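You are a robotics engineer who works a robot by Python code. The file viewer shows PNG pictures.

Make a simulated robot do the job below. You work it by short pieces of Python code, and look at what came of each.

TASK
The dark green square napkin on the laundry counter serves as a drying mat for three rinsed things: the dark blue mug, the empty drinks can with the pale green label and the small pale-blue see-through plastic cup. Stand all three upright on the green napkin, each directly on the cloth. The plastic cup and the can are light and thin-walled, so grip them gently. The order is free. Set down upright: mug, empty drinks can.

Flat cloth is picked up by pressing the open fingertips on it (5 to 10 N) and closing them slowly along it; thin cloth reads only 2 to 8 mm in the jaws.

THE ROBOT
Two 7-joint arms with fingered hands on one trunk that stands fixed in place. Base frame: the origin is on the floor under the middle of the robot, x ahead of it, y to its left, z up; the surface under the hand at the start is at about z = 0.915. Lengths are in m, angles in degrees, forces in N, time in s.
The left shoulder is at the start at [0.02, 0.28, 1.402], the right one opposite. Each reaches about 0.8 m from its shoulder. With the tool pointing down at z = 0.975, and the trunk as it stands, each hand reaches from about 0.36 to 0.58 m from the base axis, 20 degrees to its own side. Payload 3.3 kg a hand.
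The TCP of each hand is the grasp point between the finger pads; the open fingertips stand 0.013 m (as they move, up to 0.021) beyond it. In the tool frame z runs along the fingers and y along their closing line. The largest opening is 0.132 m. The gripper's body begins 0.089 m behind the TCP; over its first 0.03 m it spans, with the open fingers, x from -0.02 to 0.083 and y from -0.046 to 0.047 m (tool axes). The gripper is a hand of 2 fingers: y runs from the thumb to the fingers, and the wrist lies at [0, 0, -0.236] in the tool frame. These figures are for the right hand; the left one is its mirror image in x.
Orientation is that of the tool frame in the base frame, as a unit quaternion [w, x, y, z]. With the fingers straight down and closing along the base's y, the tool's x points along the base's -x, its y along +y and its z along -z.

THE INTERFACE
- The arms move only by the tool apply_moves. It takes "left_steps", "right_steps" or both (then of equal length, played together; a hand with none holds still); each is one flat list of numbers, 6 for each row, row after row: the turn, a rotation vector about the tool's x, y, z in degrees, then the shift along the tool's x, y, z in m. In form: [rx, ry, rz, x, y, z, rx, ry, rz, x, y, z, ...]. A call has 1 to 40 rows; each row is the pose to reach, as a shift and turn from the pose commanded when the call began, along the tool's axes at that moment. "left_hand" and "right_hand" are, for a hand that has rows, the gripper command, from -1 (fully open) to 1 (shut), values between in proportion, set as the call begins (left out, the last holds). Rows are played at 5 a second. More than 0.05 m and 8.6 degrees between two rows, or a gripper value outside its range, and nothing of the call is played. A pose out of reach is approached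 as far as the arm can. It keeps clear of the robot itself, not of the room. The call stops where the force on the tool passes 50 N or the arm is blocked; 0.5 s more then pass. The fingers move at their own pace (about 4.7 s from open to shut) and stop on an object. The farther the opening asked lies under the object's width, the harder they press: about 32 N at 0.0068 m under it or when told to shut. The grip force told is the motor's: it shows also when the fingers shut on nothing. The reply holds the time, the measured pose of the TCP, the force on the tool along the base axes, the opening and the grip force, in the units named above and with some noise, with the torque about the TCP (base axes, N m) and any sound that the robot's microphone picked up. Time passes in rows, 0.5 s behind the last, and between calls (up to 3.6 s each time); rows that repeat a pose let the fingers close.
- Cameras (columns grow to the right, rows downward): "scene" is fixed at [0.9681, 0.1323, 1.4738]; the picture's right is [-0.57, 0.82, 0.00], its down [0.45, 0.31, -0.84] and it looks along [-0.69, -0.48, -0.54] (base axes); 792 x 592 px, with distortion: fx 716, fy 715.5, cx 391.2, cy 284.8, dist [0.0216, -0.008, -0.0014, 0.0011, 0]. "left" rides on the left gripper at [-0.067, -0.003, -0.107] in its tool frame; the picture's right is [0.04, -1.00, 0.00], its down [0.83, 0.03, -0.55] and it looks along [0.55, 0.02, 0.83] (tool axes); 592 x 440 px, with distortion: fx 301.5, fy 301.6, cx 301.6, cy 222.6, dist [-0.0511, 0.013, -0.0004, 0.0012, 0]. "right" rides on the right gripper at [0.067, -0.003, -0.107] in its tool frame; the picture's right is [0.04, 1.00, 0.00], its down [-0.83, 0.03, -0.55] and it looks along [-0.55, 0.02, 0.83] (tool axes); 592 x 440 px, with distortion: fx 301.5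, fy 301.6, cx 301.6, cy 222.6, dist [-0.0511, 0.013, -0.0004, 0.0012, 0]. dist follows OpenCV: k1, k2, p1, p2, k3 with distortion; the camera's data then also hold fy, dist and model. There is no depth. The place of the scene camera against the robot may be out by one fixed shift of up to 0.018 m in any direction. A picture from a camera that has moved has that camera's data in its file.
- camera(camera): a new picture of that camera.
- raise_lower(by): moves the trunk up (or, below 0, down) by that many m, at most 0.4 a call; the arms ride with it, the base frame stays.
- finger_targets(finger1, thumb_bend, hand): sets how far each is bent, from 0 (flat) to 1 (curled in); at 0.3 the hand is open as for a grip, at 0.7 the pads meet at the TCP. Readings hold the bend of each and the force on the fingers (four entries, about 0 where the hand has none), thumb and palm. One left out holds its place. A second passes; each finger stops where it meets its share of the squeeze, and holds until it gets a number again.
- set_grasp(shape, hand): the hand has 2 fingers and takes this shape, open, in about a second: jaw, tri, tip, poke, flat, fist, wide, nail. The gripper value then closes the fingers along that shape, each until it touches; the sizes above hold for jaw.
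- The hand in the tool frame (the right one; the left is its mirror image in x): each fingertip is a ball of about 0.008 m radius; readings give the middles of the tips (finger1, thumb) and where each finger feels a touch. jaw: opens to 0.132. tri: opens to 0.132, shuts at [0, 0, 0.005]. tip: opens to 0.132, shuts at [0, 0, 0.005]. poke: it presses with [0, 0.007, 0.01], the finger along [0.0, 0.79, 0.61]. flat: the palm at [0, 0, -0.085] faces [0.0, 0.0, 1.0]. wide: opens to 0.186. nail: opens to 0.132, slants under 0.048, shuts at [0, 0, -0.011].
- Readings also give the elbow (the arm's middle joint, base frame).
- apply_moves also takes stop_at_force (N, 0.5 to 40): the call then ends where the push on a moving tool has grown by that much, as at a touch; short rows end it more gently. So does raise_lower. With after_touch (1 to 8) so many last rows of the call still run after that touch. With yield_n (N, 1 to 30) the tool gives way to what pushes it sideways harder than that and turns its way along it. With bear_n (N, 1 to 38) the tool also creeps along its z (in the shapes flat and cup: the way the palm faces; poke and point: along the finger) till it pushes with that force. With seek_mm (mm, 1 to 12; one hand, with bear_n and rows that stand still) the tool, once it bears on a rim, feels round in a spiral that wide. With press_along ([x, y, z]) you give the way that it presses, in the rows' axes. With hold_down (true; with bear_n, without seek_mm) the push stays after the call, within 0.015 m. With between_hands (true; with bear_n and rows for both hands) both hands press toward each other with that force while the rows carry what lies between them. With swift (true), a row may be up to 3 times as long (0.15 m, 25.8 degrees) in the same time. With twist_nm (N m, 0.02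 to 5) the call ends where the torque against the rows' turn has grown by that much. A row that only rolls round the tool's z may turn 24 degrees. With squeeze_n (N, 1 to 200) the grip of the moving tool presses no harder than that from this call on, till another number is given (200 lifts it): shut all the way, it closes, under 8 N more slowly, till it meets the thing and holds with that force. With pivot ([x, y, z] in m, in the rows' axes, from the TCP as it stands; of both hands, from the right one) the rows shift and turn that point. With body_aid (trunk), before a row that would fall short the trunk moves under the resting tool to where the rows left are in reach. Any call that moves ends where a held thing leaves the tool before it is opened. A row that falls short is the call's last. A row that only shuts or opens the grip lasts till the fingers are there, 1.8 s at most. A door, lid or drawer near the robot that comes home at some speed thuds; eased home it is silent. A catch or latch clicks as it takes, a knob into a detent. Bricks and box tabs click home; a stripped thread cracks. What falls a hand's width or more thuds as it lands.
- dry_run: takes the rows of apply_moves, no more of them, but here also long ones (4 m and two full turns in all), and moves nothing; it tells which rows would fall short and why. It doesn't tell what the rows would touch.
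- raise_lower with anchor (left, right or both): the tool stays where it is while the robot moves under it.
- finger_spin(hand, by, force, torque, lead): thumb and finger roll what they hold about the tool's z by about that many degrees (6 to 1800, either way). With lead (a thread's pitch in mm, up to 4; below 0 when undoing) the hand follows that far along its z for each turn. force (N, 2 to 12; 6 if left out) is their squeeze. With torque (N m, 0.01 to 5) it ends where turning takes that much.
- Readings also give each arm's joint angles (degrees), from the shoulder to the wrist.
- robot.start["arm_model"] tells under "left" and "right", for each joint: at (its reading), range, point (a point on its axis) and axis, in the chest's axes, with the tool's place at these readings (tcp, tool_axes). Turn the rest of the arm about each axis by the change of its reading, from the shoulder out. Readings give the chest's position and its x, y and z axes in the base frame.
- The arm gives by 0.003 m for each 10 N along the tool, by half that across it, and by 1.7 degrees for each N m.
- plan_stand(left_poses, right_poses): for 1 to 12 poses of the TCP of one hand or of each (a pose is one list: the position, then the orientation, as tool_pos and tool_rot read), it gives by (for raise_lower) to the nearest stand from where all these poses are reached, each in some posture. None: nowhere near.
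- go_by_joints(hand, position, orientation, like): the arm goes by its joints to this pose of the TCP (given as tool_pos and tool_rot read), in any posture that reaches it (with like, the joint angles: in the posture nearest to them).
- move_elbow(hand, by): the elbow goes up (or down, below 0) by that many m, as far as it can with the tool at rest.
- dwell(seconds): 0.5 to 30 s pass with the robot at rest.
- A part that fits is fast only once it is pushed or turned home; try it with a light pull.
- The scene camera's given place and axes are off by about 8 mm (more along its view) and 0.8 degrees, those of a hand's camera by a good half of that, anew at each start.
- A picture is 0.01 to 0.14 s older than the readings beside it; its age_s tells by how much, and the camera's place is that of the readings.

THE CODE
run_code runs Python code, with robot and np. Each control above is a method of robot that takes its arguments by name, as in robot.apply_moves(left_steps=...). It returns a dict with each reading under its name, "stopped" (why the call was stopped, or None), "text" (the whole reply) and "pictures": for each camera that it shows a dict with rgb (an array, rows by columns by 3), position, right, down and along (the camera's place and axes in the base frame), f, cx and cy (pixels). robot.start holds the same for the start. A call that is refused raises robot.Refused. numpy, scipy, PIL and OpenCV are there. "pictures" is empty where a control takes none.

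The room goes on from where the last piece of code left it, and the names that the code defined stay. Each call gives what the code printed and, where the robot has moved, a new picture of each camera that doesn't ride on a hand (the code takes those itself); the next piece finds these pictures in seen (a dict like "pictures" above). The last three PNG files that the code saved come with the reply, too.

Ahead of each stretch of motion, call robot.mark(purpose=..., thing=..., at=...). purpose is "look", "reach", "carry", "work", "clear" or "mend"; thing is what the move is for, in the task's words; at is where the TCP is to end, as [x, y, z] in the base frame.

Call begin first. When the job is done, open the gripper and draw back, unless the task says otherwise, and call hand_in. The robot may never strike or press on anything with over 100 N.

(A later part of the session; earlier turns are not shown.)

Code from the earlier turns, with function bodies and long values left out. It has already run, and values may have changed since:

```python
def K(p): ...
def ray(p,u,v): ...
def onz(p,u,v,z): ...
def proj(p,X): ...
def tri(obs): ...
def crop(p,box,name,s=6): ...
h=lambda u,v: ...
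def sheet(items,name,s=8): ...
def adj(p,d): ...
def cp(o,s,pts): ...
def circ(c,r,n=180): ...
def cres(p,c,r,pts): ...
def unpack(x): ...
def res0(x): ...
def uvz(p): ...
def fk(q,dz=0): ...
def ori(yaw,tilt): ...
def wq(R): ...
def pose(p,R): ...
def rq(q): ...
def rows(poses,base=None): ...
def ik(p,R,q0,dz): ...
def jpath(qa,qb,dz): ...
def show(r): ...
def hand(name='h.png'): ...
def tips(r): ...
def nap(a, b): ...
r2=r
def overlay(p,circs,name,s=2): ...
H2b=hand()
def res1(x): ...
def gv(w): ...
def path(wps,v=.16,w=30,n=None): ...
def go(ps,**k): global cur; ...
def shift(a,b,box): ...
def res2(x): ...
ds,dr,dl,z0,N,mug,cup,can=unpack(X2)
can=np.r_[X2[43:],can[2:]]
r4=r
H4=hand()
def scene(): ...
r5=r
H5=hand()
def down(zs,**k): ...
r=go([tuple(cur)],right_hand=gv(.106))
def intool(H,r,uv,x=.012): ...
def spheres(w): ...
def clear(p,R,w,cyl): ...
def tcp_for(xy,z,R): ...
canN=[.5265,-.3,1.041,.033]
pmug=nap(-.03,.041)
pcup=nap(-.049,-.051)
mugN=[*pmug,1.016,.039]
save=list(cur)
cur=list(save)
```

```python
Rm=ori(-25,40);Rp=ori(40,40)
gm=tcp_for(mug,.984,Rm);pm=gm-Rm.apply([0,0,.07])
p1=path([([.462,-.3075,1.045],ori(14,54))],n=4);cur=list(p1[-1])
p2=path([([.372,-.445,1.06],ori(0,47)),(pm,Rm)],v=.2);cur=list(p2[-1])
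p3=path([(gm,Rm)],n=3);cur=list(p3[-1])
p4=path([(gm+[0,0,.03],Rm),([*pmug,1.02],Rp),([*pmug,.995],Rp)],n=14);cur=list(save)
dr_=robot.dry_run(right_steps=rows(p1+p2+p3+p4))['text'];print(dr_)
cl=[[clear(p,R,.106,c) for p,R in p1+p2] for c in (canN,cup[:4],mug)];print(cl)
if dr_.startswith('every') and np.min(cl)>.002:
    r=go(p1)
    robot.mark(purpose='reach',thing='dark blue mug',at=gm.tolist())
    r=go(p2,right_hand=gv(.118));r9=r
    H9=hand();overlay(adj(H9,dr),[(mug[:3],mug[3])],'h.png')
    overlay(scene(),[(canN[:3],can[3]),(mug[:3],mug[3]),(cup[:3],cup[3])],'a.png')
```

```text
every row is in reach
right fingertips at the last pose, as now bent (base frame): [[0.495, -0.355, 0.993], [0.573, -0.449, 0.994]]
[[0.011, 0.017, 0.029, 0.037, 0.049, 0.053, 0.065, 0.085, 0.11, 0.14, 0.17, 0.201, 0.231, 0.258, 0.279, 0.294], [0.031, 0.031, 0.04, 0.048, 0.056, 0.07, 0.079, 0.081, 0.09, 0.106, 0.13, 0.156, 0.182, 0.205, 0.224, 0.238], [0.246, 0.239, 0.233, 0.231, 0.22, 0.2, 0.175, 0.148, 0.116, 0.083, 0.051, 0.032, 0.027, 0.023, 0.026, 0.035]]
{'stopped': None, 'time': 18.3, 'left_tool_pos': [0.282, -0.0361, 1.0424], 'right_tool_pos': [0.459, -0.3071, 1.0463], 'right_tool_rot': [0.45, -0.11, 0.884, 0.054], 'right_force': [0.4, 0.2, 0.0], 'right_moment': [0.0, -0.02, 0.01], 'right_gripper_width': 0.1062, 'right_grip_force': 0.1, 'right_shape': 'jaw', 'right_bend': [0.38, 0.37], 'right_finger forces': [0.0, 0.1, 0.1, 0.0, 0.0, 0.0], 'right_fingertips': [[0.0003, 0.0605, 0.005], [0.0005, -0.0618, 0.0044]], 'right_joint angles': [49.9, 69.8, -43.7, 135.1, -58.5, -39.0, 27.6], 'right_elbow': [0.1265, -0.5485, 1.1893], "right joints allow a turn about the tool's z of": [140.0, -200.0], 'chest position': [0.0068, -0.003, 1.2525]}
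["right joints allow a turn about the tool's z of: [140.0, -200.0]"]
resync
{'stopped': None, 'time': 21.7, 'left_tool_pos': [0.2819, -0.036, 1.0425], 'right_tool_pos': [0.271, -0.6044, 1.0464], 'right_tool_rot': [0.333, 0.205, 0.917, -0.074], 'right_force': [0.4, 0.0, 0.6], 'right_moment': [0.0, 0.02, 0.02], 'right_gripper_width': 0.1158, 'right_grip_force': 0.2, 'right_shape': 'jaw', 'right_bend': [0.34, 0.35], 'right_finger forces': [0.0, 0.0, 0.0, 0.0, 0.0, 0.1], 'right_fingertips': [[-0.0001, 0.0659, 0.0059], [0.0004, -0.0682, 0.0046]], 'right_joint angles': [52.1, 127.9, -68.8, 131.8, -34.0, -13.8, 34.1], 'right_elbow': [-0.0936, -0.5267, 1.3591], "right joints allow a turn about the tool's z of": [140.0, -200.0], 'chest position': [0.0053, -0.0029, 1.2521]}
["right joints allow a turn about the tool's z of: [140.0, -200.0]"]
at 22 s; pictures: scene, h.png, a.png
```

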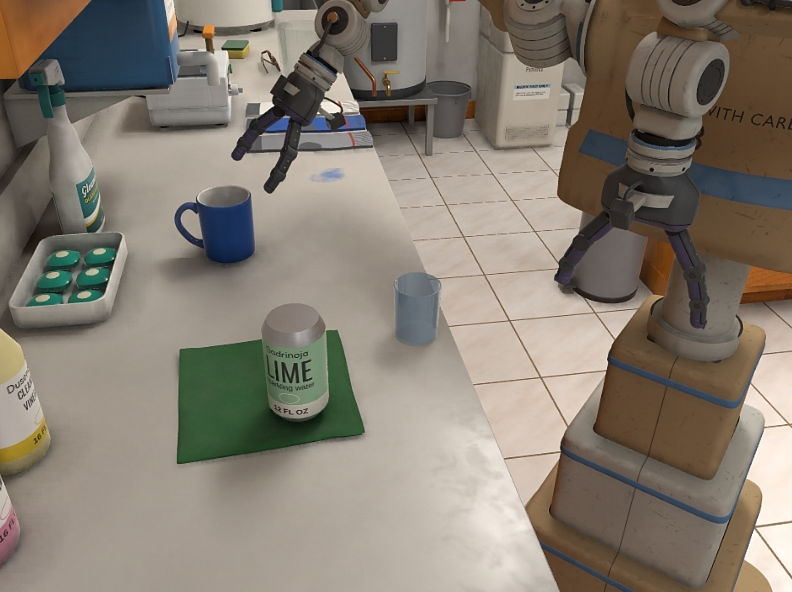

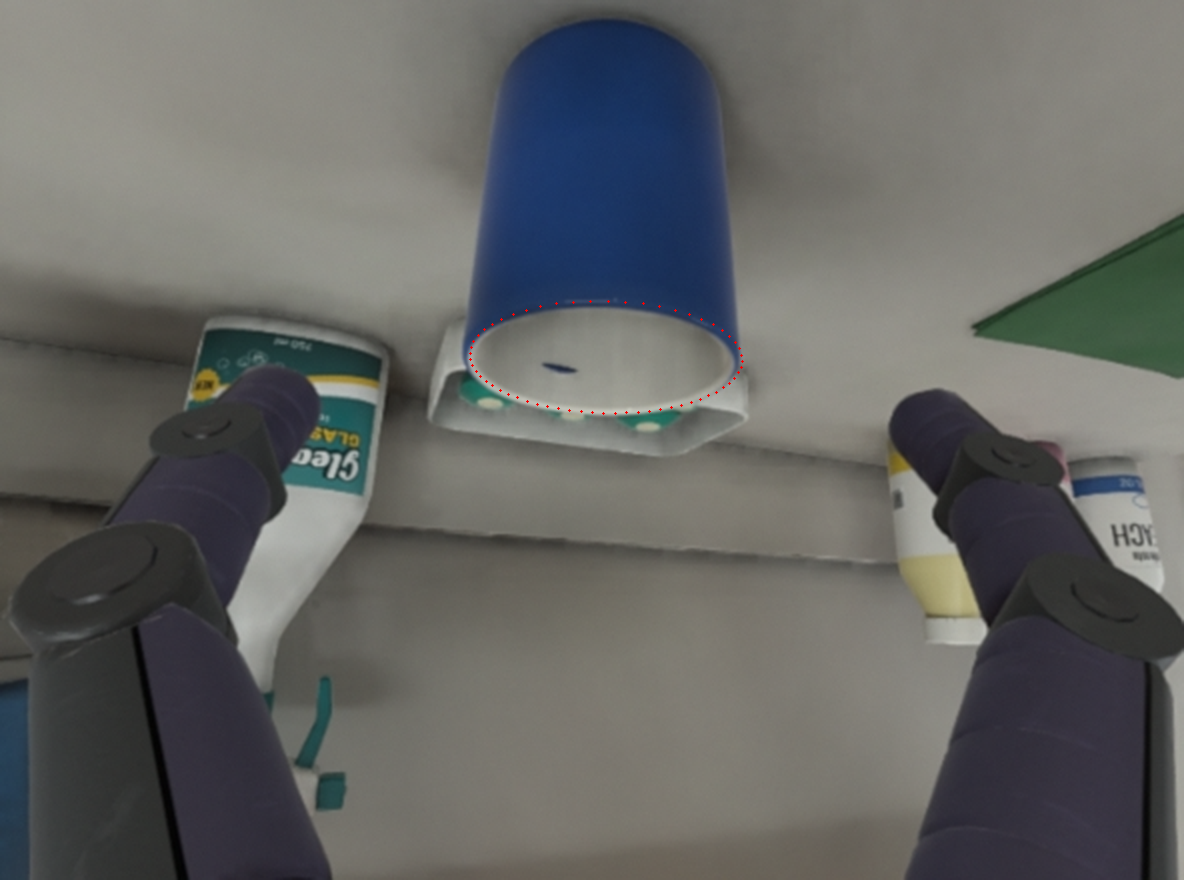

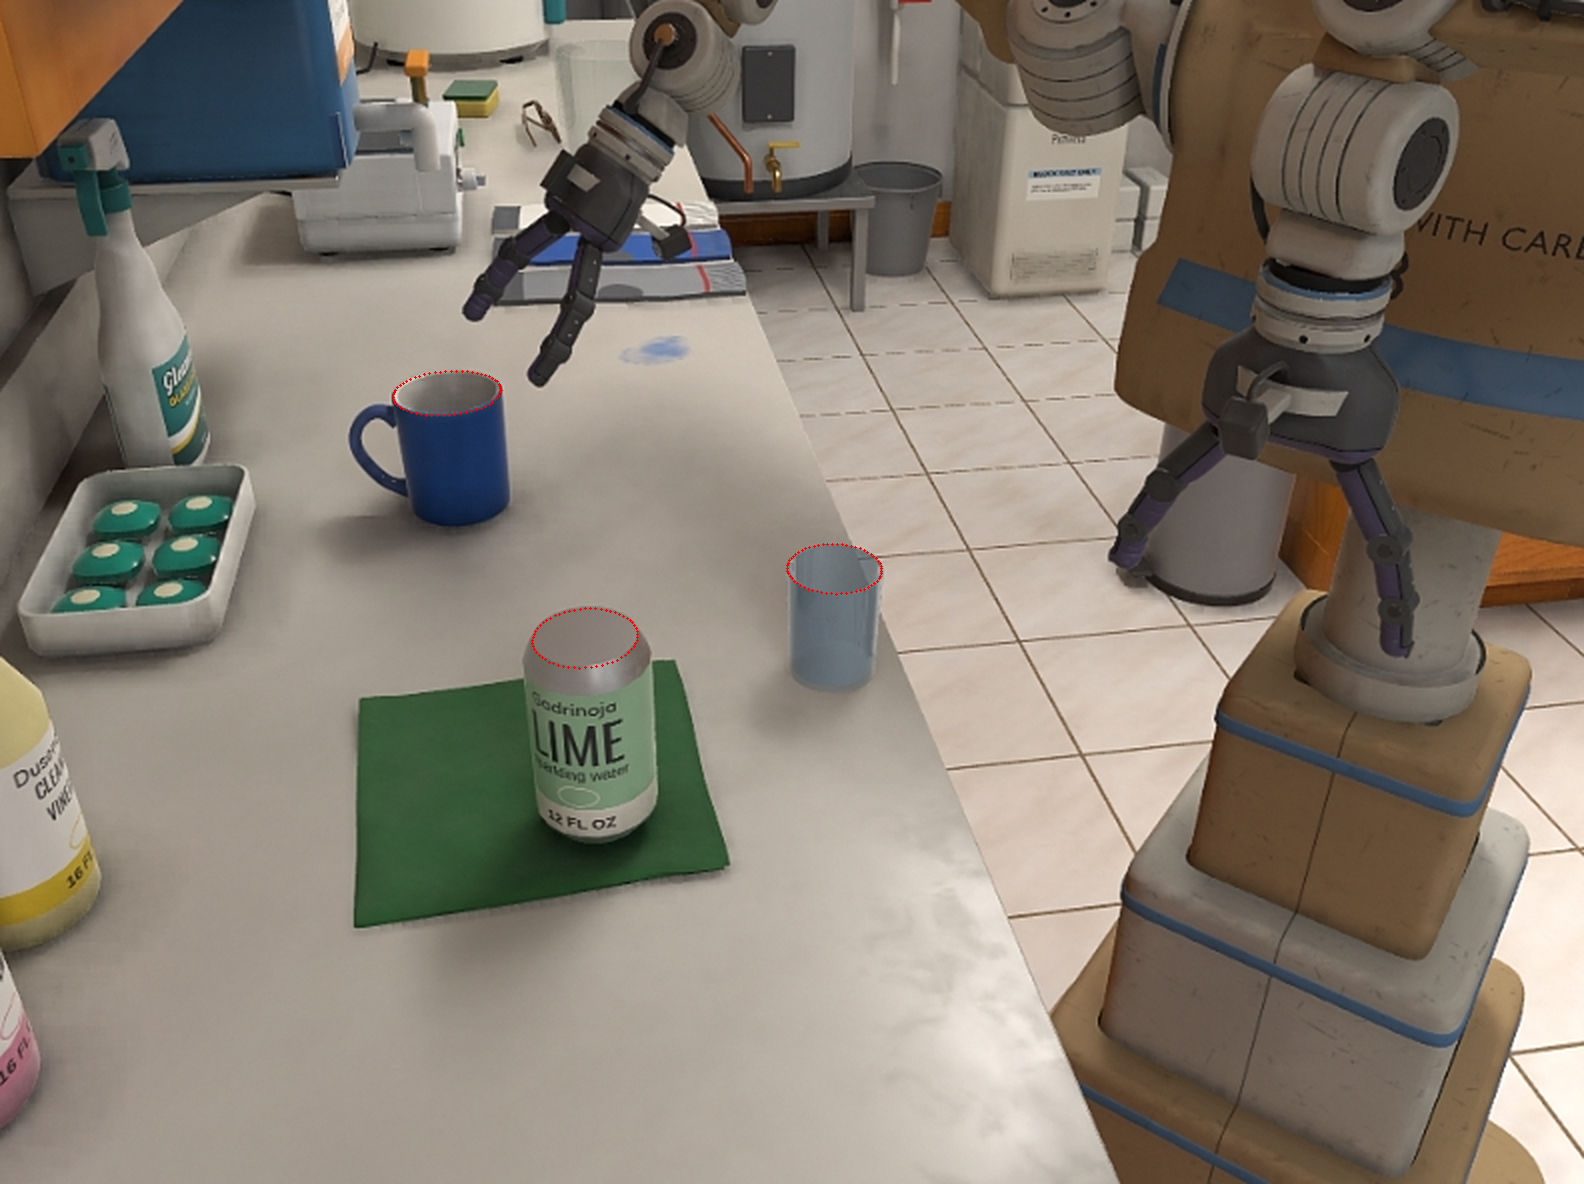

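```python
print(robot.dry_run(right_steps=[0]*6)['text'],pm+Rm.apply(r['right_fingertips']))
cur=[pm,Rm]
p3=path([(gm,Rm)],n=5);cur=list(p3[-1]);p4=path([(gm+[0,0,.03],Rm),([*pmug,1.02],Rp),([*pmug,.995],Rp)],n=20);cur=[pm,Rm]
t_=robot.dry_run(right_steps=rows(p3+p4))['text'];print(t_)
if t_.startswith('every'):
    r=go(p3,right_hand=gv(.1));r10=r
    H10=hand();overlay(adj(H10,dr),[(mug[:3],mug[3])],'h.png');print(tips(r).mean(0),mug)
```

```text
every row is in reach
right fingertips at the last pose, as now bent (base frame): [[0.303, -0.546, 1.04], [0.246, -0.668, 1.041]] [[ 0.3045 -0.5475  1.0366]
 [ 0.2468 -0.6686  1.0373]]
every row is in reach
right fingertips at the last pose, as now bent (base frame): [[0.491, -0.35, 0.993], [0.577, -0.454, 0.994]]
{'stopped': None, 'time': 23.2, 'left_tool_pos': [0.2819, -0.0361, 1.0425], 'right_tool_pos': [0.3123, -0.6227, 0.9903], 'right_tool_rot': [0.334, 0.205, 0.917, -0.073], 'right_force': [-0.7, 0.2, 0.2], 'right_moment': [-0.04, 0.0, 0.0], 'right_gripper_width': 0.0999, 'right_grip_force': 0.0, 'right_shape': 'jaw', 'right_bend': [0.4, 0.39], 'right_finger forces': [0.0, 0.0, 0.0, 0.0, 0.0, 0.0], 'right_fingertips': [[0.0002, 0.0581, 0.005], [-0.0003, -0.0584, 0.0049]], 'right_joint angles': [50.2, 114.8, -74.6, 121.1, -28.6, -19.2, 29.1], 'right_elbow': [-0.0463, -0.5573, 1.3232], "right joints allow a turn about the tool's z of": [140.0, -200.0], 'chest position': [0.0057, -0.0031, 1.2521]}
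["right joints allow a turn about the tool's z of: [140.0, -200.0]"]
[ 0.3152 -0.6242  0.9865] [ 0.3166 -0.6259  1.0113  0.0389]
at 23 s; pictures: scene, h.png
```

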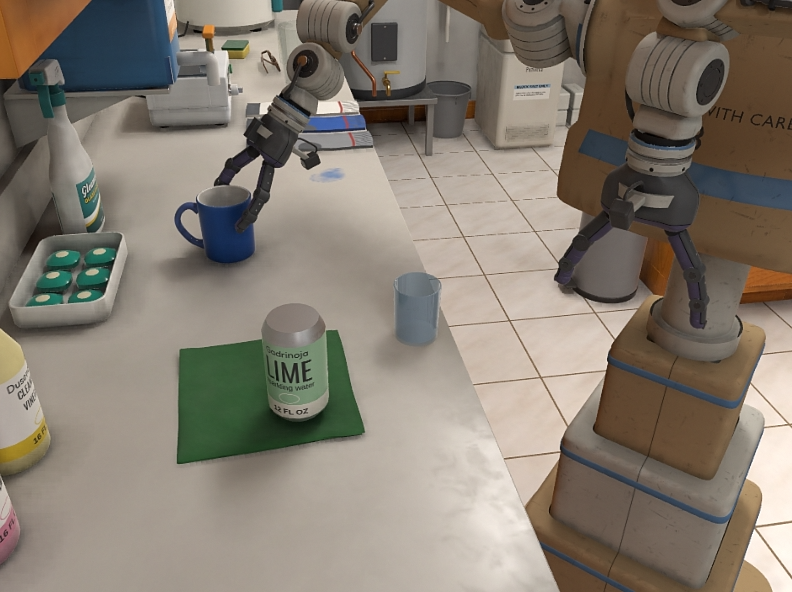

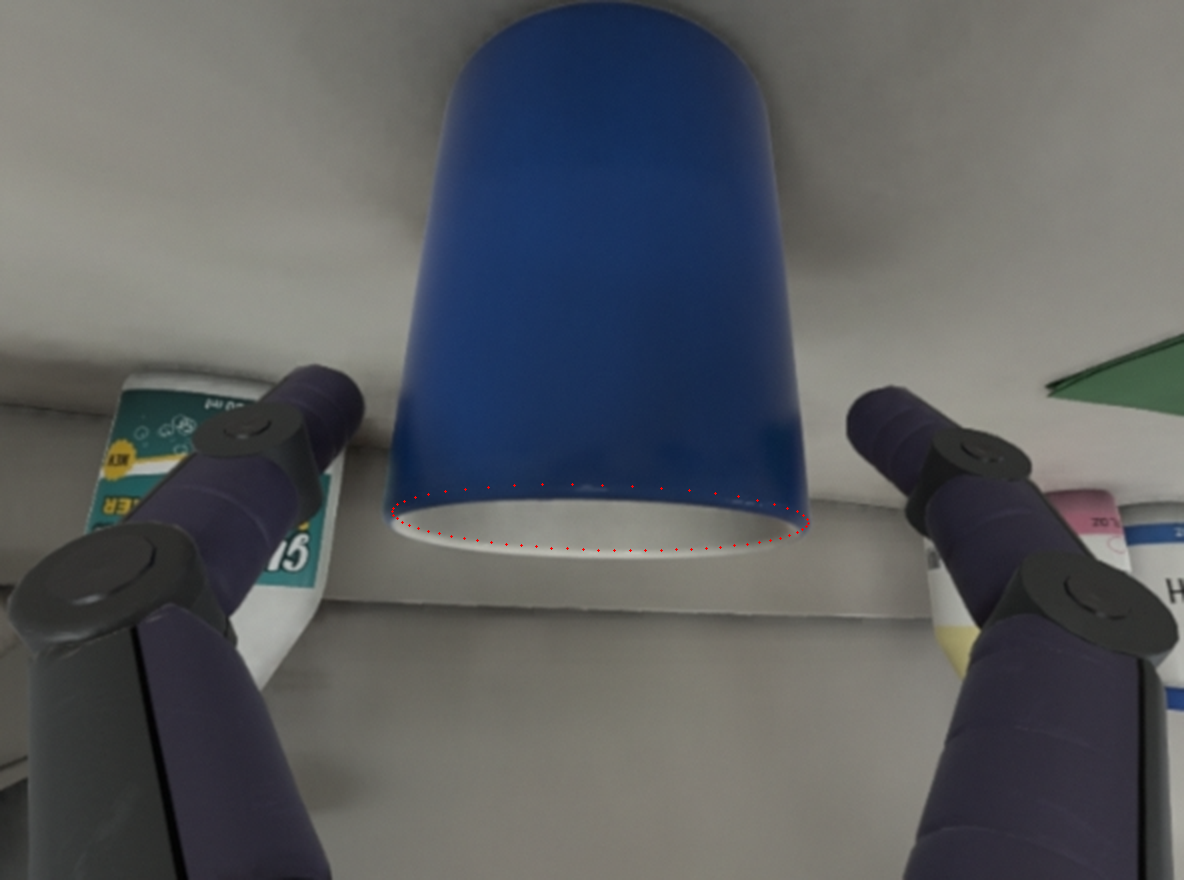

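```python
cur=[np.array(r['right_tool_pos']),Rm]
g2=tcp_for(mug[:2]+[.0005,-.0008],.985,Rm)
r=go([(g2,Rm)]*3,right_hand=1,squeeze_n=16);r11=r
H11=hand();overlay(adj(H11,dr),[(mug[:3],mug[3])],'h.png');print(tips(r).mean(0))
```

```text
{'stopped': None, 'time': 24.3, 'left_tool_pos': [0.282, -0.036, 1.0425], 'right_tool_pos': [0.3146, -0.6259, 0.9895], 'right_tool_rot': [0.334, 0.204, 0.917, -0.073], 'right_force': [0.3, 0.4, 0.0], 'right_mean force': [-0.08, 0.15, -0.06], 'right_moment': [0.0, 0.0, -0.02], 'right_gripper_width': 0.0786, 'right_grip_force': 0.0, 'right_shape': 'jaw', 'right_bend': [0.48, 0.45], 'right_finger forces': [0.8, 0.0, 0.0, 0.0, 0.1, 0.1], 'right_fingertips': [[-0.0002, 0.0449, 0.005], [-0.0006, -0.048, 0.0053]], 'right_touch': [[0.0, 0.0382, 0.0049], None], 'right_joint angles': [50.1, 114.2, -74.8, 120.1, -28.2, -18.9, 28.6], 'right_elbow': [-0.0459, -0.5583, 1.3207], "right joints allow a turn about the tool's z of": [140.0, -200.0], 'chest position': [0.0058, -0.0029, 1.2521]}
["right joints allow a turn about the tool's z of: [140.0, -200.0]"]
[ 0.3172 -0.6288  0.9858]
at 24 s; pictures: scene, h.png
```

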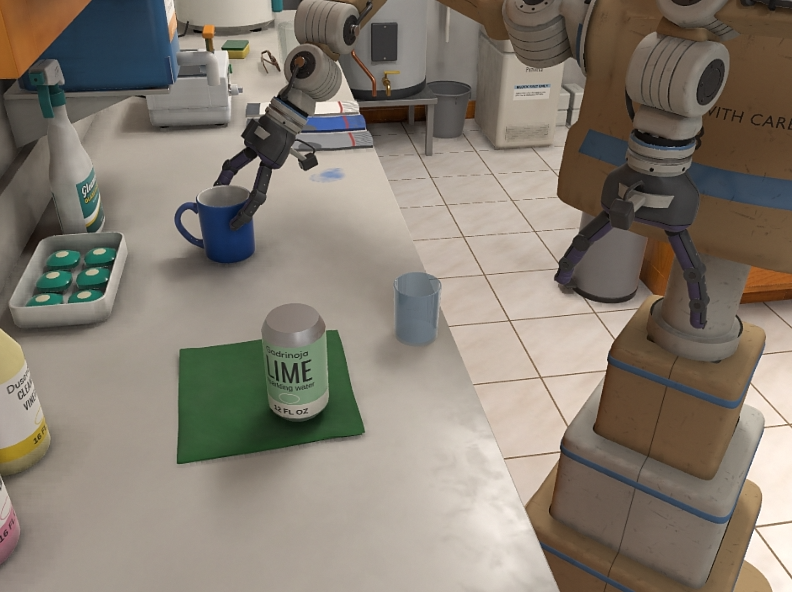

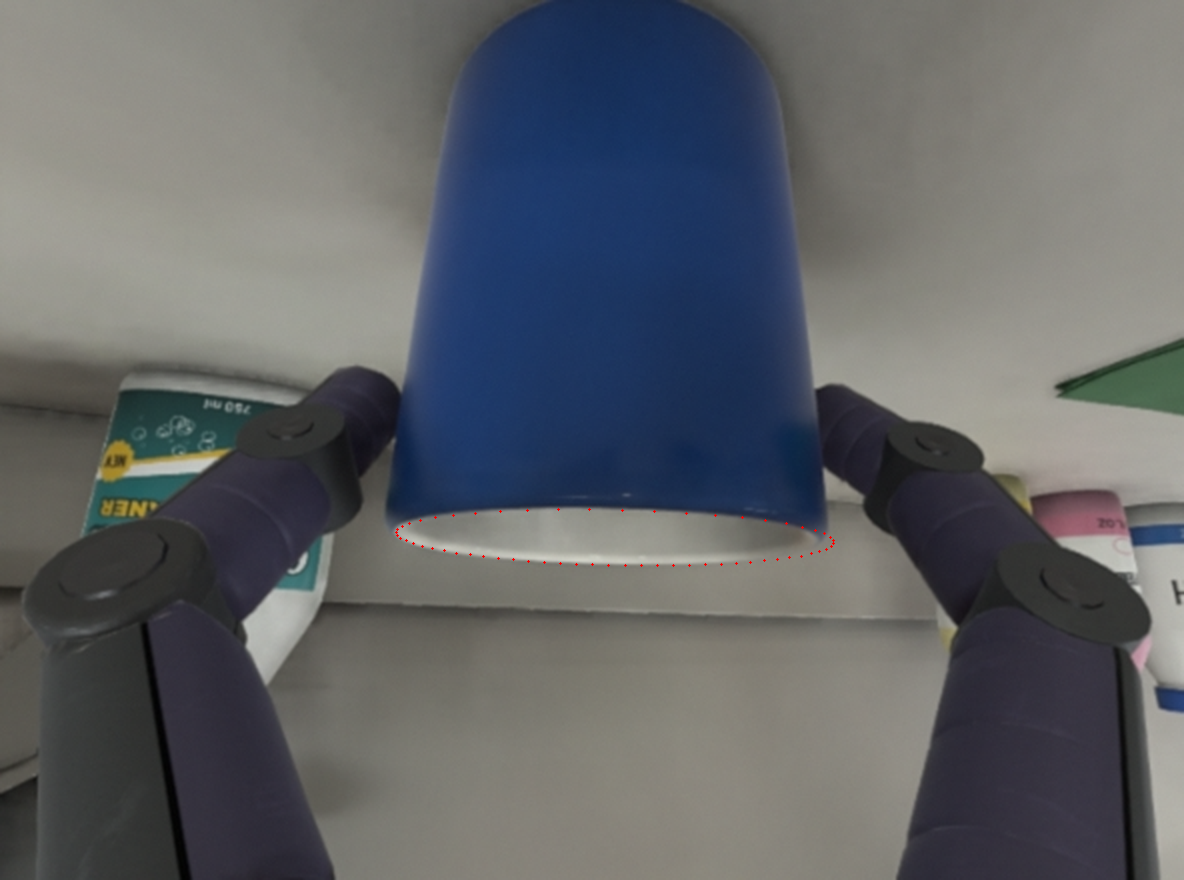

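```python
r=robot.dwell(seconds=.5);show(r);r11=r
H11=hand();overlay(adj(H11,dr),[(mug[:3],mug[3])],'h.png');print(tips(r).mean(0))
```

```text
{'stopped': None, 'time': 24.9, 'left_tool_pos': [0.282, -0.036, 1.0424], 'right_tool_pos': [0.3146, -0.6261, 0.9894], 'right_tool_rot': [0.333, 0.205, 0.917, -0.074], 'right_force': [0.1, 0.1, 0.3], 'right_mean force': [0.29, -0.08, -0.19], 'right_moment': [-0.01, 0.0, 0.02], 'right_gripper_width': 0.0717, 'right_grip_force': 15.7, 'right_shape': 'jaw', 'right_bend': [0.49, 0.48], 'right_finger forces': [9.2, 0.0, 0.1, 0.0, 8.8, 0.0], 'right_fingertips': [[-0.0002, 0.0433, 0.0045], [-0.0004, -0.0456, 0.0054]], 'right_touch': [[-0.0001, 0.0368, 0.0048], [-0.0006, -0.0404, 0.0041]], 'right_joint angles': [50.1, 114.2, -74.8, 120.1, -28.3, -18.9, 28.6], 'right_elbow': [-0.0459, -0.5583, 1.3207], 'chest position': [0.0058, -0.003, 1.2521]}
[]
[ 0.3172 -0.6286  0.9858]
at 25 s; pictures: scene, h.png
```

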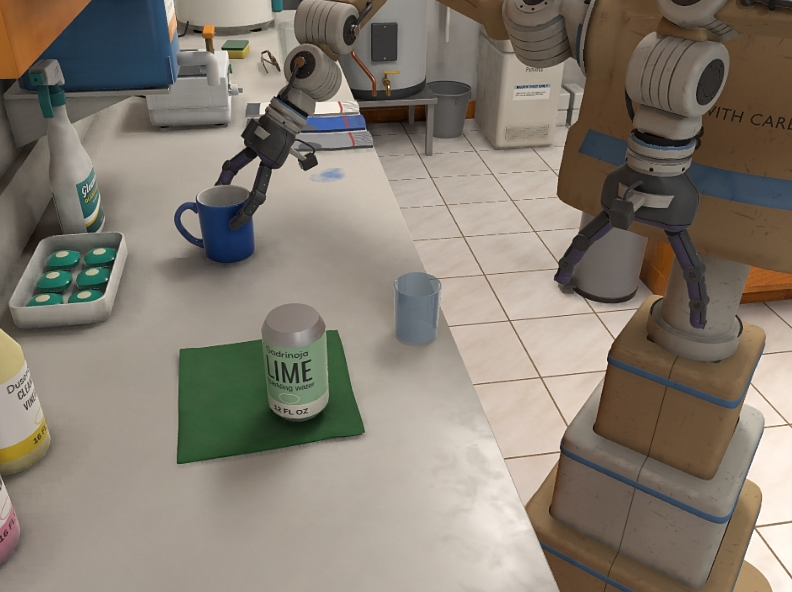

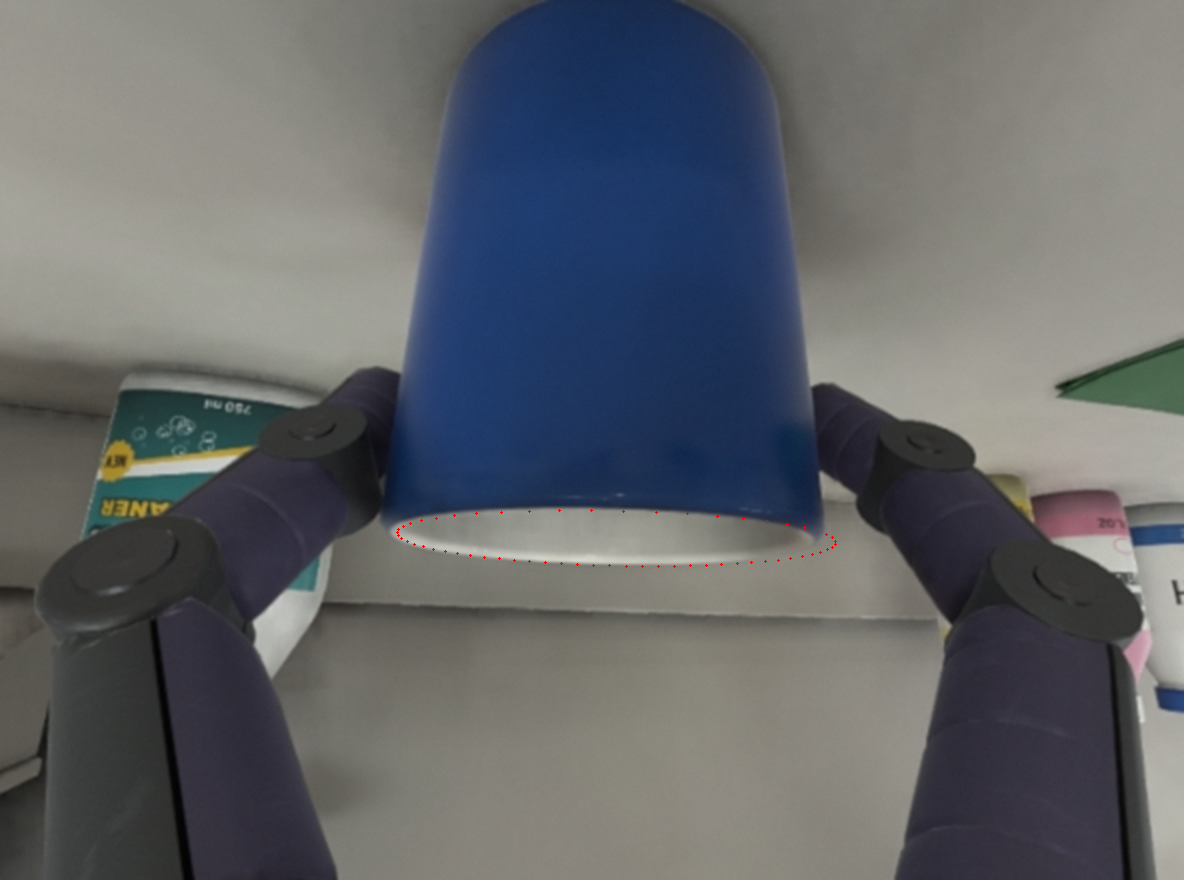

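```python
cur=[np.array(r['right_tool_pos']),Rm]
offm=np.array([0,-.0015,.003]);pmug=nap(-.029,.039)
o=Rp.apply(offm);t=np.array([pmug[0]-o[0],pmug[1]-o[1],.994])
robot.mark(purpose='carry',thing='dark blue mug',at=t.tolist())
a=cur[0];d=t-a;d[2]=0
ps=path([(a+.015*d+[0,0,.025],Rm),(a+.5*d+[0,0,.045],ori(10,40)),(t-.03*d+[0,0,.03],Rp),(t+[0,0,.014],Rp)],v=.13,w=28)
t_=robot.dry_run(right_steps=rows(ps))['text'];print(t_,min(clear(p,R,.08,canN) for p,R in ps))
if t_.startswith('every'):
    r=go(ps);r12=r;H12=hand();c=np.array(r['right_tool_pos'])+o;dzz=r['right_tool_pos'][2]-.9894
    overlay(adj(H12,dr),[([c[0],c[1],mug[2]+dzz],mug[3])],'h.png')
    overlay(scene(),[([c[0],c[1],mug[2]+dzz],mug[3]),([c[0],c[1],z0+.004],mug[3]),(canN[:3],can[3]),(cup[:3],cup[3])],'a.png')
```

```text
every row is in reach
right fingertips at the last pose, as now bent (base frame): [[0.504, -0.368, 1.003], [0.561, -0.436, 1.003]] 0.025
{'stopped': None, 'time': 29.1, 'left_tool_pos': [0.282, -0.0362, 1.0425], 'right_tool_pos': [0.5296, -0.4034, 1.0064], 'right_tool_rot': [0.319, -0.319, 0.885, 0.115], 'right_force': [-0.5, 1.2, -2.3], 'right_moment': [0.02, -0.01, -0.02], 'right_gripper_width': 0.0706, 'right_grip_force': 16.0, 'right_shape': 'jaw', 'right_bend': [0.49, 0.48], 'right_finger forces': [15.6, 0.0, 0.0, 0.0, 15.7, 0.0], 'right_fingertips': [[-0.0002, 0.0433, 0.0045], [0.0, -0.0452, 0.0049]], 'right_touch': [[0.0002, 0.0378, 0.0047], [-0.0001, -0.0391, 0.0049]], 'right_joint angles': [67.0, 60.6, -50.1, 75.4, -70.7, 3.8, -30.7], 'right_elbow': [0.1782, -0.5225, 1.2041], "right joints allow a turn about the tool's z of": [210.0, -150.0], 'chest position': [0.0072, -0.0032, 1.2529]}
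["right joints allow a turn about the tool's z of: [210.0, -150.0]"]
at 29 s; pictures: scene, h.png, a.png
```

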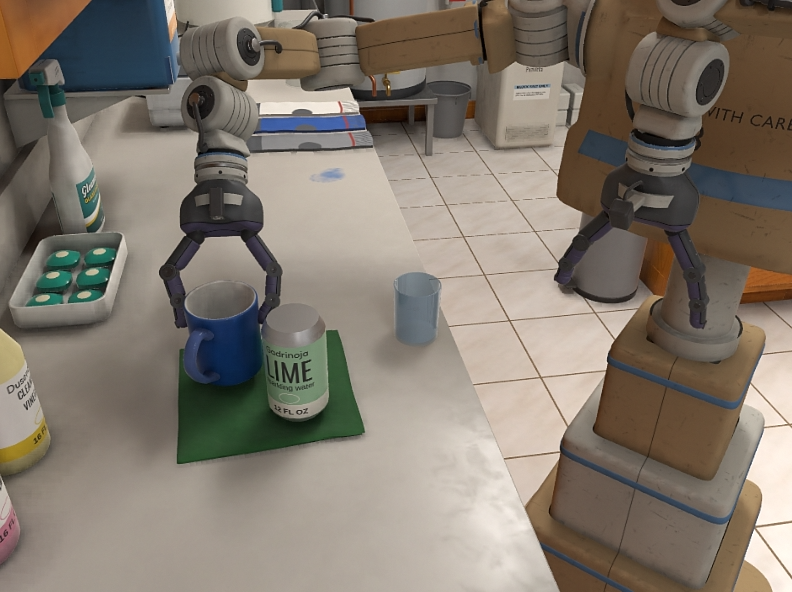

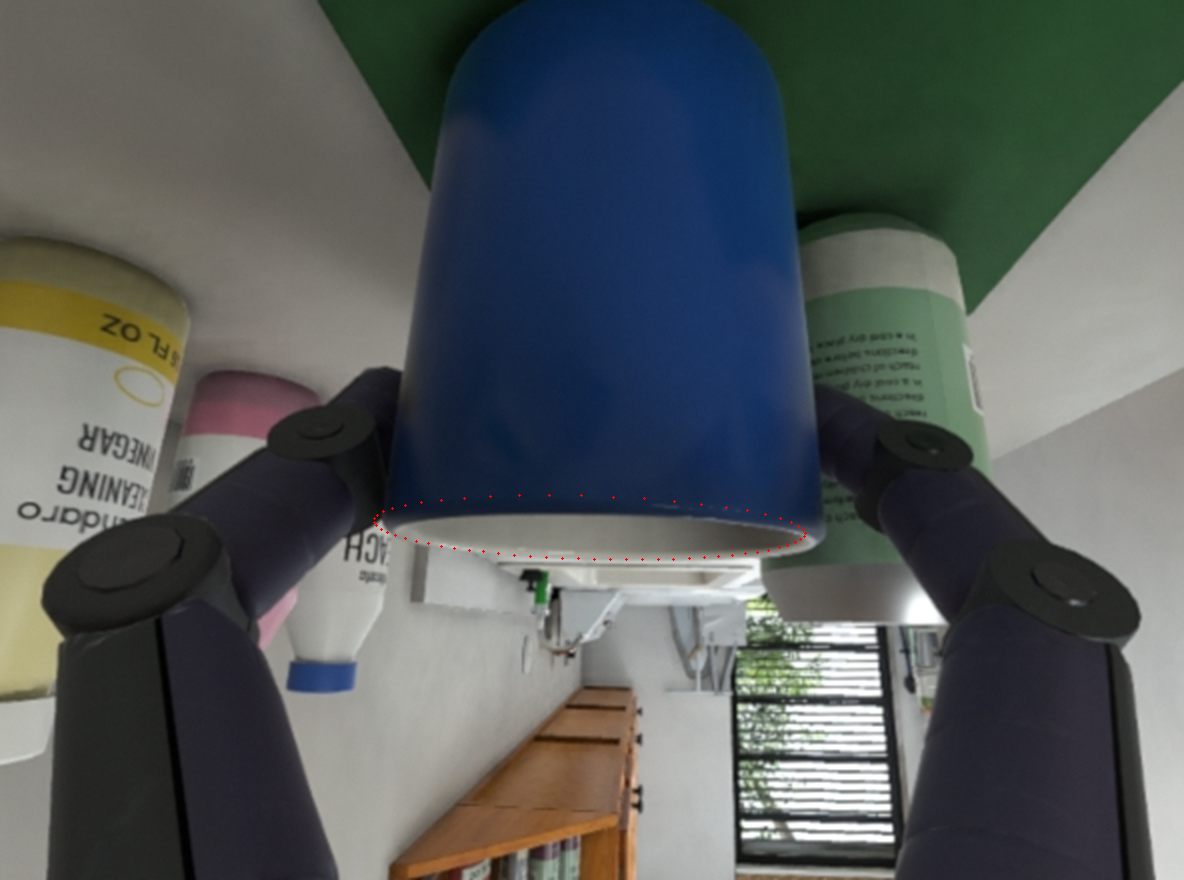

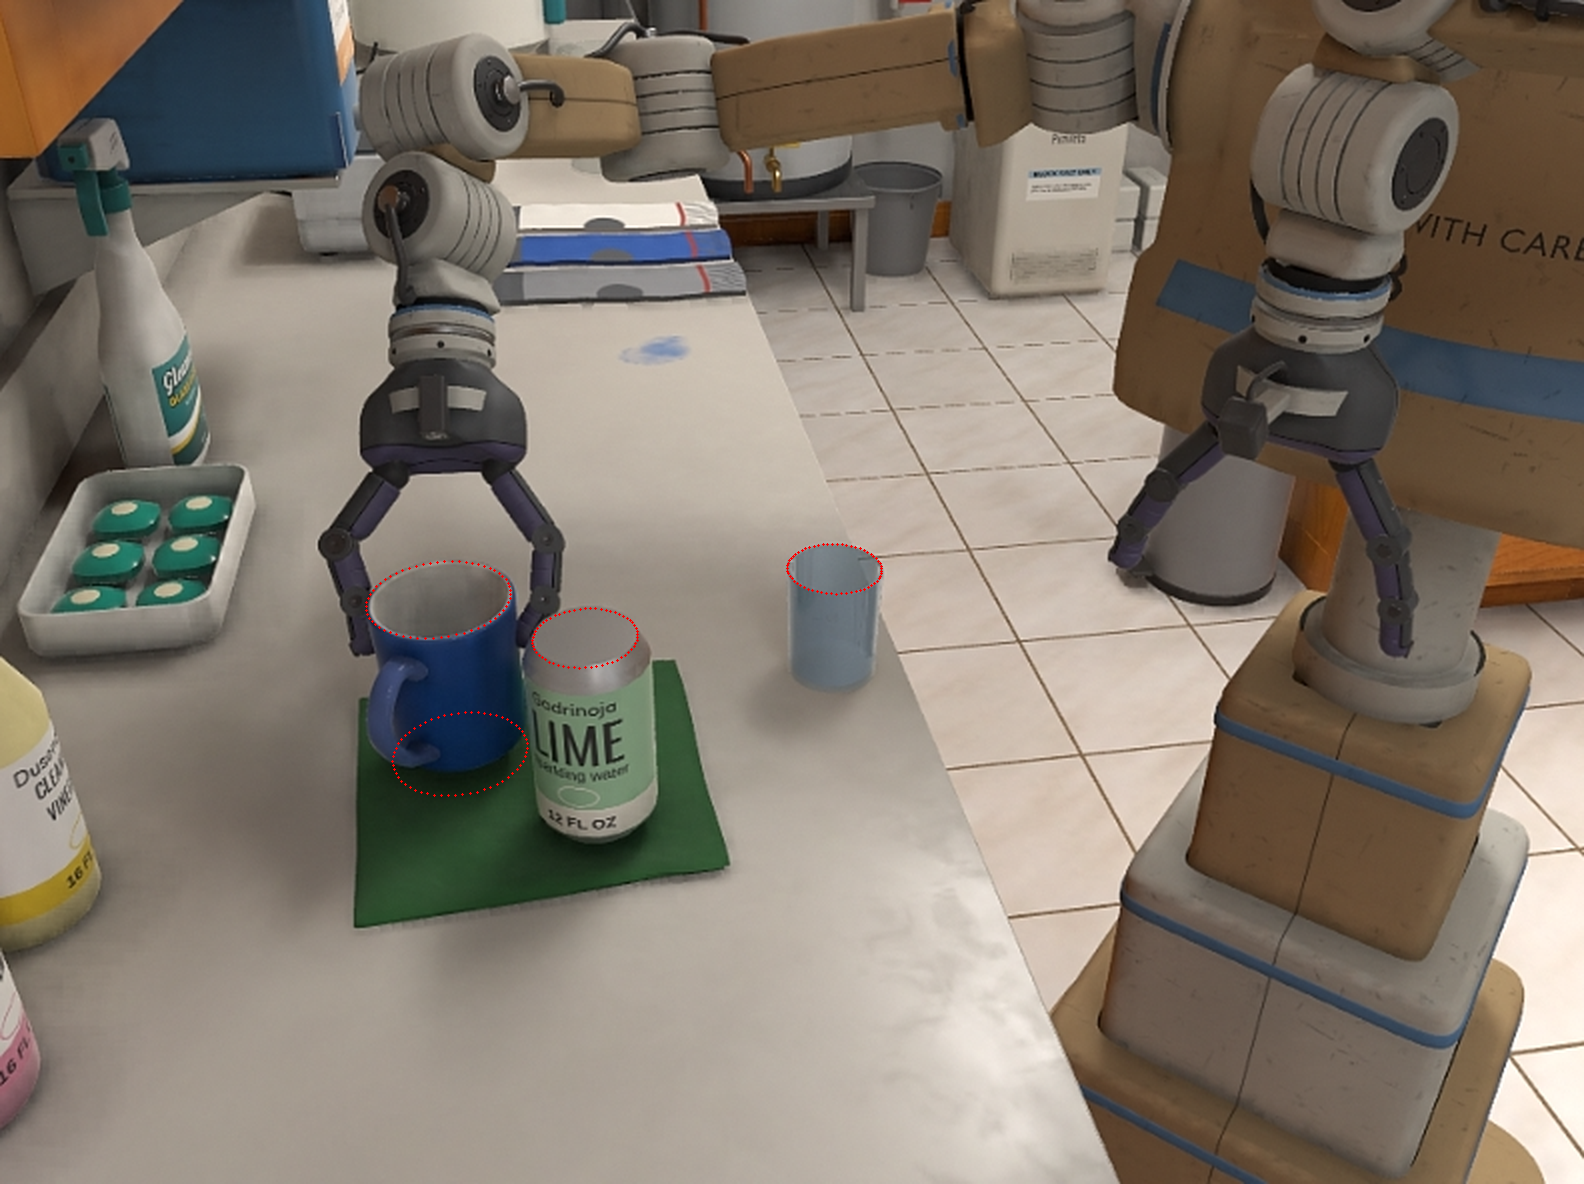

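```python
r=down([1.003,.999,.9965,.995,.994,.993,.992,.991],stop_at_force=3);H13=hand();r13=r
```

```text
resync
{'stopped': "stopped in row 5 (right hand): the force on the tool changed by as much as was asked; the commanded pose now lies on the row's line, as far along as the tool got", 'time': 30.7, 'left_tool_pos': [0.2821, -0.0361, 1.0424], 'right_tool_pos': [0.5307, -0.404, 0.9956], 'right_tool_rot': [0.319, -0.319, 0.885, 0.115], 'right_force': [-0.2, 0.6, -1.3], 'right_moment': [0.03, 0.02, -0.01], 'right_gripper_width': 0.0706, 'right_grip_force': 16.2, 'right_shape': 'jaw', 'right_bend': [0.49, 0.48], 'right_finger forces': [15.8, 0.0, 0.1, 0.1, 15.7, 0.0], 'right_fingertips': [[-0.0002, 0.0433, 0.0045], [0.0, -0.0452, 0.0049]], 'right_touch': [[-0.0004, 0.0383, 0.0048], [-0.0006, -0.039, 0.0057]], 'right_joint angles': [65.5, 60.4, -50.2, 75.1, -69.1, 3.8, -31.4], 'right_elbow': [0.1776, -0.5201, 1.2004], "right joints allow a turn about the tool's z of": [210.0, -150.0], 'chest position': [0.007, -0.0032, 1.2529]}
["right joints allow a turn about the tool's z of: [210.0, -150.0]", "stopped in row 5 (right hand): the force on the tool changed by as much as was asked; the commanded pose now lies on the row's line, as far along as the tool got"]
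at 31 s; pictures: scene, h.png
```

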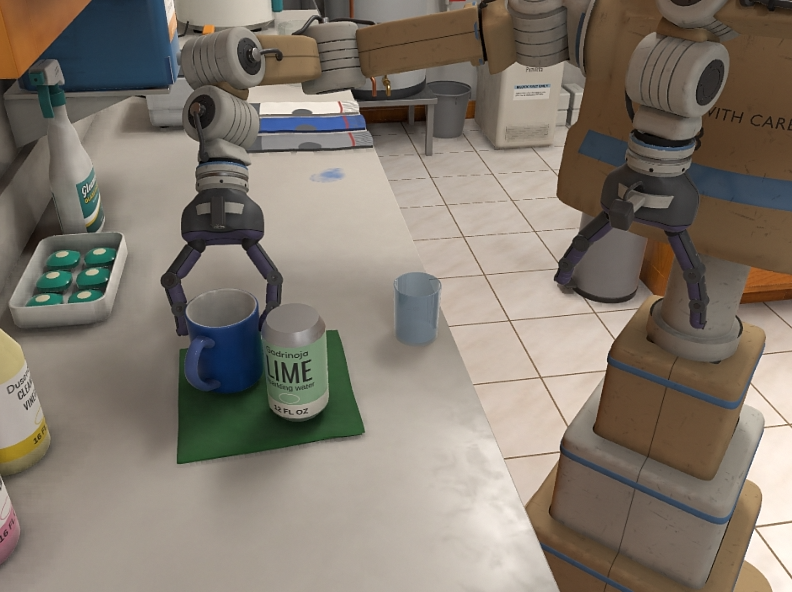

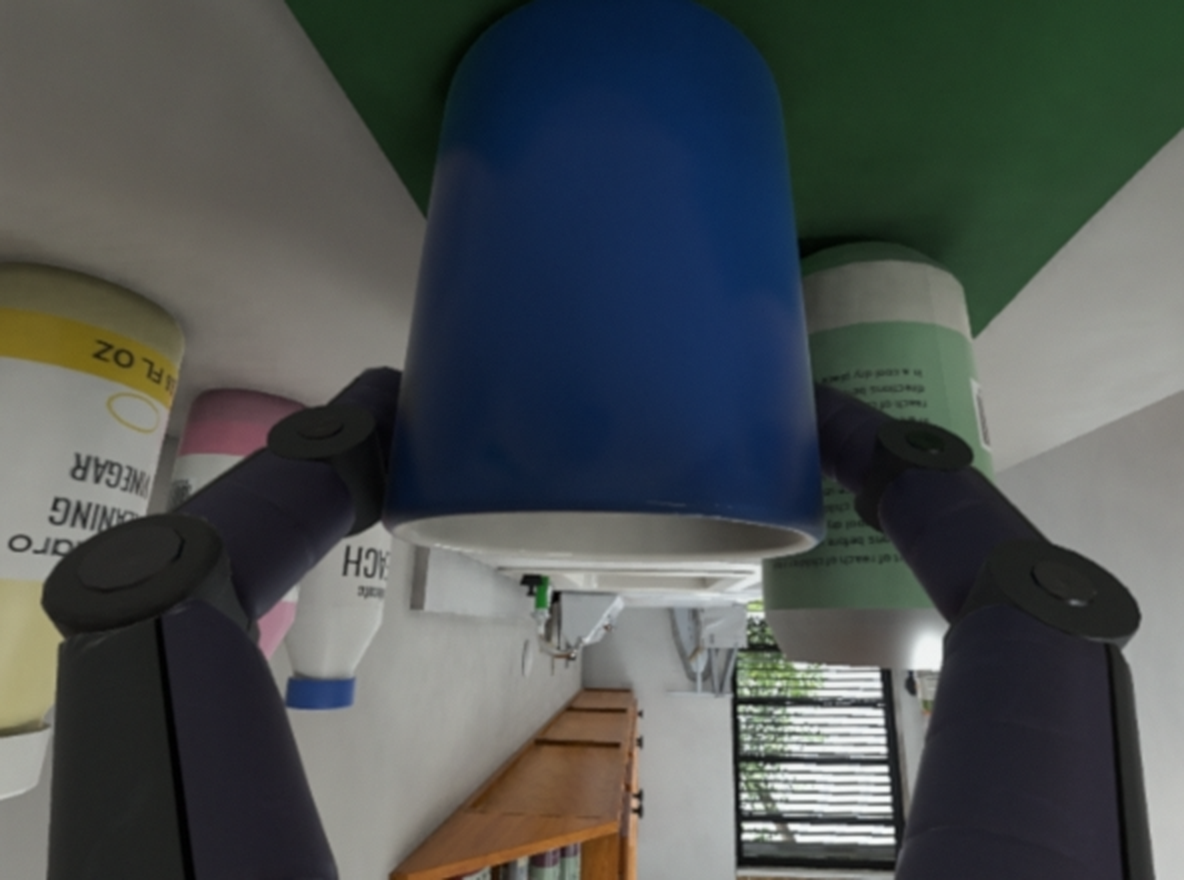

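```python
robot.mark(purpose='clear',thing='dark blue mug',at=[.495,-.433,1.055])
r=go([(cur[0]+[0,0,-.0008],cur[1])]*4,right_hand=gv(.102));r14=r;H14=hand()
mugN=[.5335,-.4025,1.016,.039]
overlay(scene(),[(mugN[:3],mug[3]),(canN[:3],can[3]),(cup[:3],cup[3]),([*pcup,z0+.004],cup[4])],'a.png')
cur=[np.array(r['right_tool_pos']),rq(r['right_tool_rot'])];save=list(cur)
for yu,tu in((0,0),(0,5),(10,0),(10,5),(20,0),(20,8),(0,-5)):
    Ru=ori(yu,tu);Rv=ori(0,tu);gu=tcp_for(cup,.972,Ru);cur=list(save)
    p1=path([([.498,-.43,1.052],ori(38,36))],n=4);cur=list(p1[-1])
    p2=path([([.42,-.37,1.06],ori(18+yu/2,15)),(gu+[0,0,.06],Ru)],v=.18);cur=list(p2[-1])
    p3=path([(gu,Ru)],n=3);cur=list(p3[-1])
    p4=path([(gu+[0,0,.03],Ru),([*pcup,1.01],Rv),([*pcup,.98],Rv)],n=7);cur=list(p4[-1])
    p5=path([([*pcup,1.05],Rv),([.40,-.357,1.12],ori(0,12))],n=5);cur=list(save)
    print(yu,tu,robot.dry_run(right_steps=rows(p1+p2+p3+p4+p5))['text'].split('\n')[0],len(p2),[min(clear(p,R,.102,c) for p,R in p1+p2) for c in (canN,mugN,cup[:4])])
```

```text
{'stopped': None, 'time': 32.6, 'left_tool_pos': [0.282, -0.0361, 1.0425], 'right_tool_pos': [0.5301, -0.4029, 0.9945], 'right_tool_rot': [0.319, -0.32, 0.885, 0.116], 'right_force': [-0.2, 0.4, -0.7], 'right_mean force': [0.28, 0.06, -0.34], 'right_moment': [0.02, -0.01, 0.0], 'right_gripper_width': 0.1016, 'right_grip_force': 0.1, 'right_shape': 'jaw', 'right_bend': [0.39, 0.39], 'right_finger forces': [0.0, 0.0, 0.1, 0.0, 0.0, 0.0], 'right_fingertips': [[-0.0002, 0.059, 0.0061], [-0.0009, -0.0596, 0.005]], 'right_joint angles': [65.3, 60.4, -50.3, 74.9, -68.9, 3.8, -31.6], 'right_elbow': [0.1809, -0.5223, 1.1992], "right joints allow a turn about the tool's z of": [210.0, -150.0], 'chest position': [0.0069, -0.003, 1.2529]}
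["right joints allow a turn about the tool's z of: [210.0, -150.0]"]
0 0 every row is in reach 12 [0.028, 0.009, 0.038]
0 5 every row is in reach 12 [0.028, 0.009, 0.038]
10 0 every row is in reach 11 [0.028, 0.009, 0.038]
10 5 every row is in reach 11 [0.028, 0.009, 0.038]
20 0 every row is in reach 10 [0.028, 0.009, 0.037]
20 8 every row is in reach 10 [0.028, 0.009, 0.037]
0 -5 every row is in reach 13 [0.028, 0.009, 0.039]
at 33 s; pictures: scene, h.png, a.png
```

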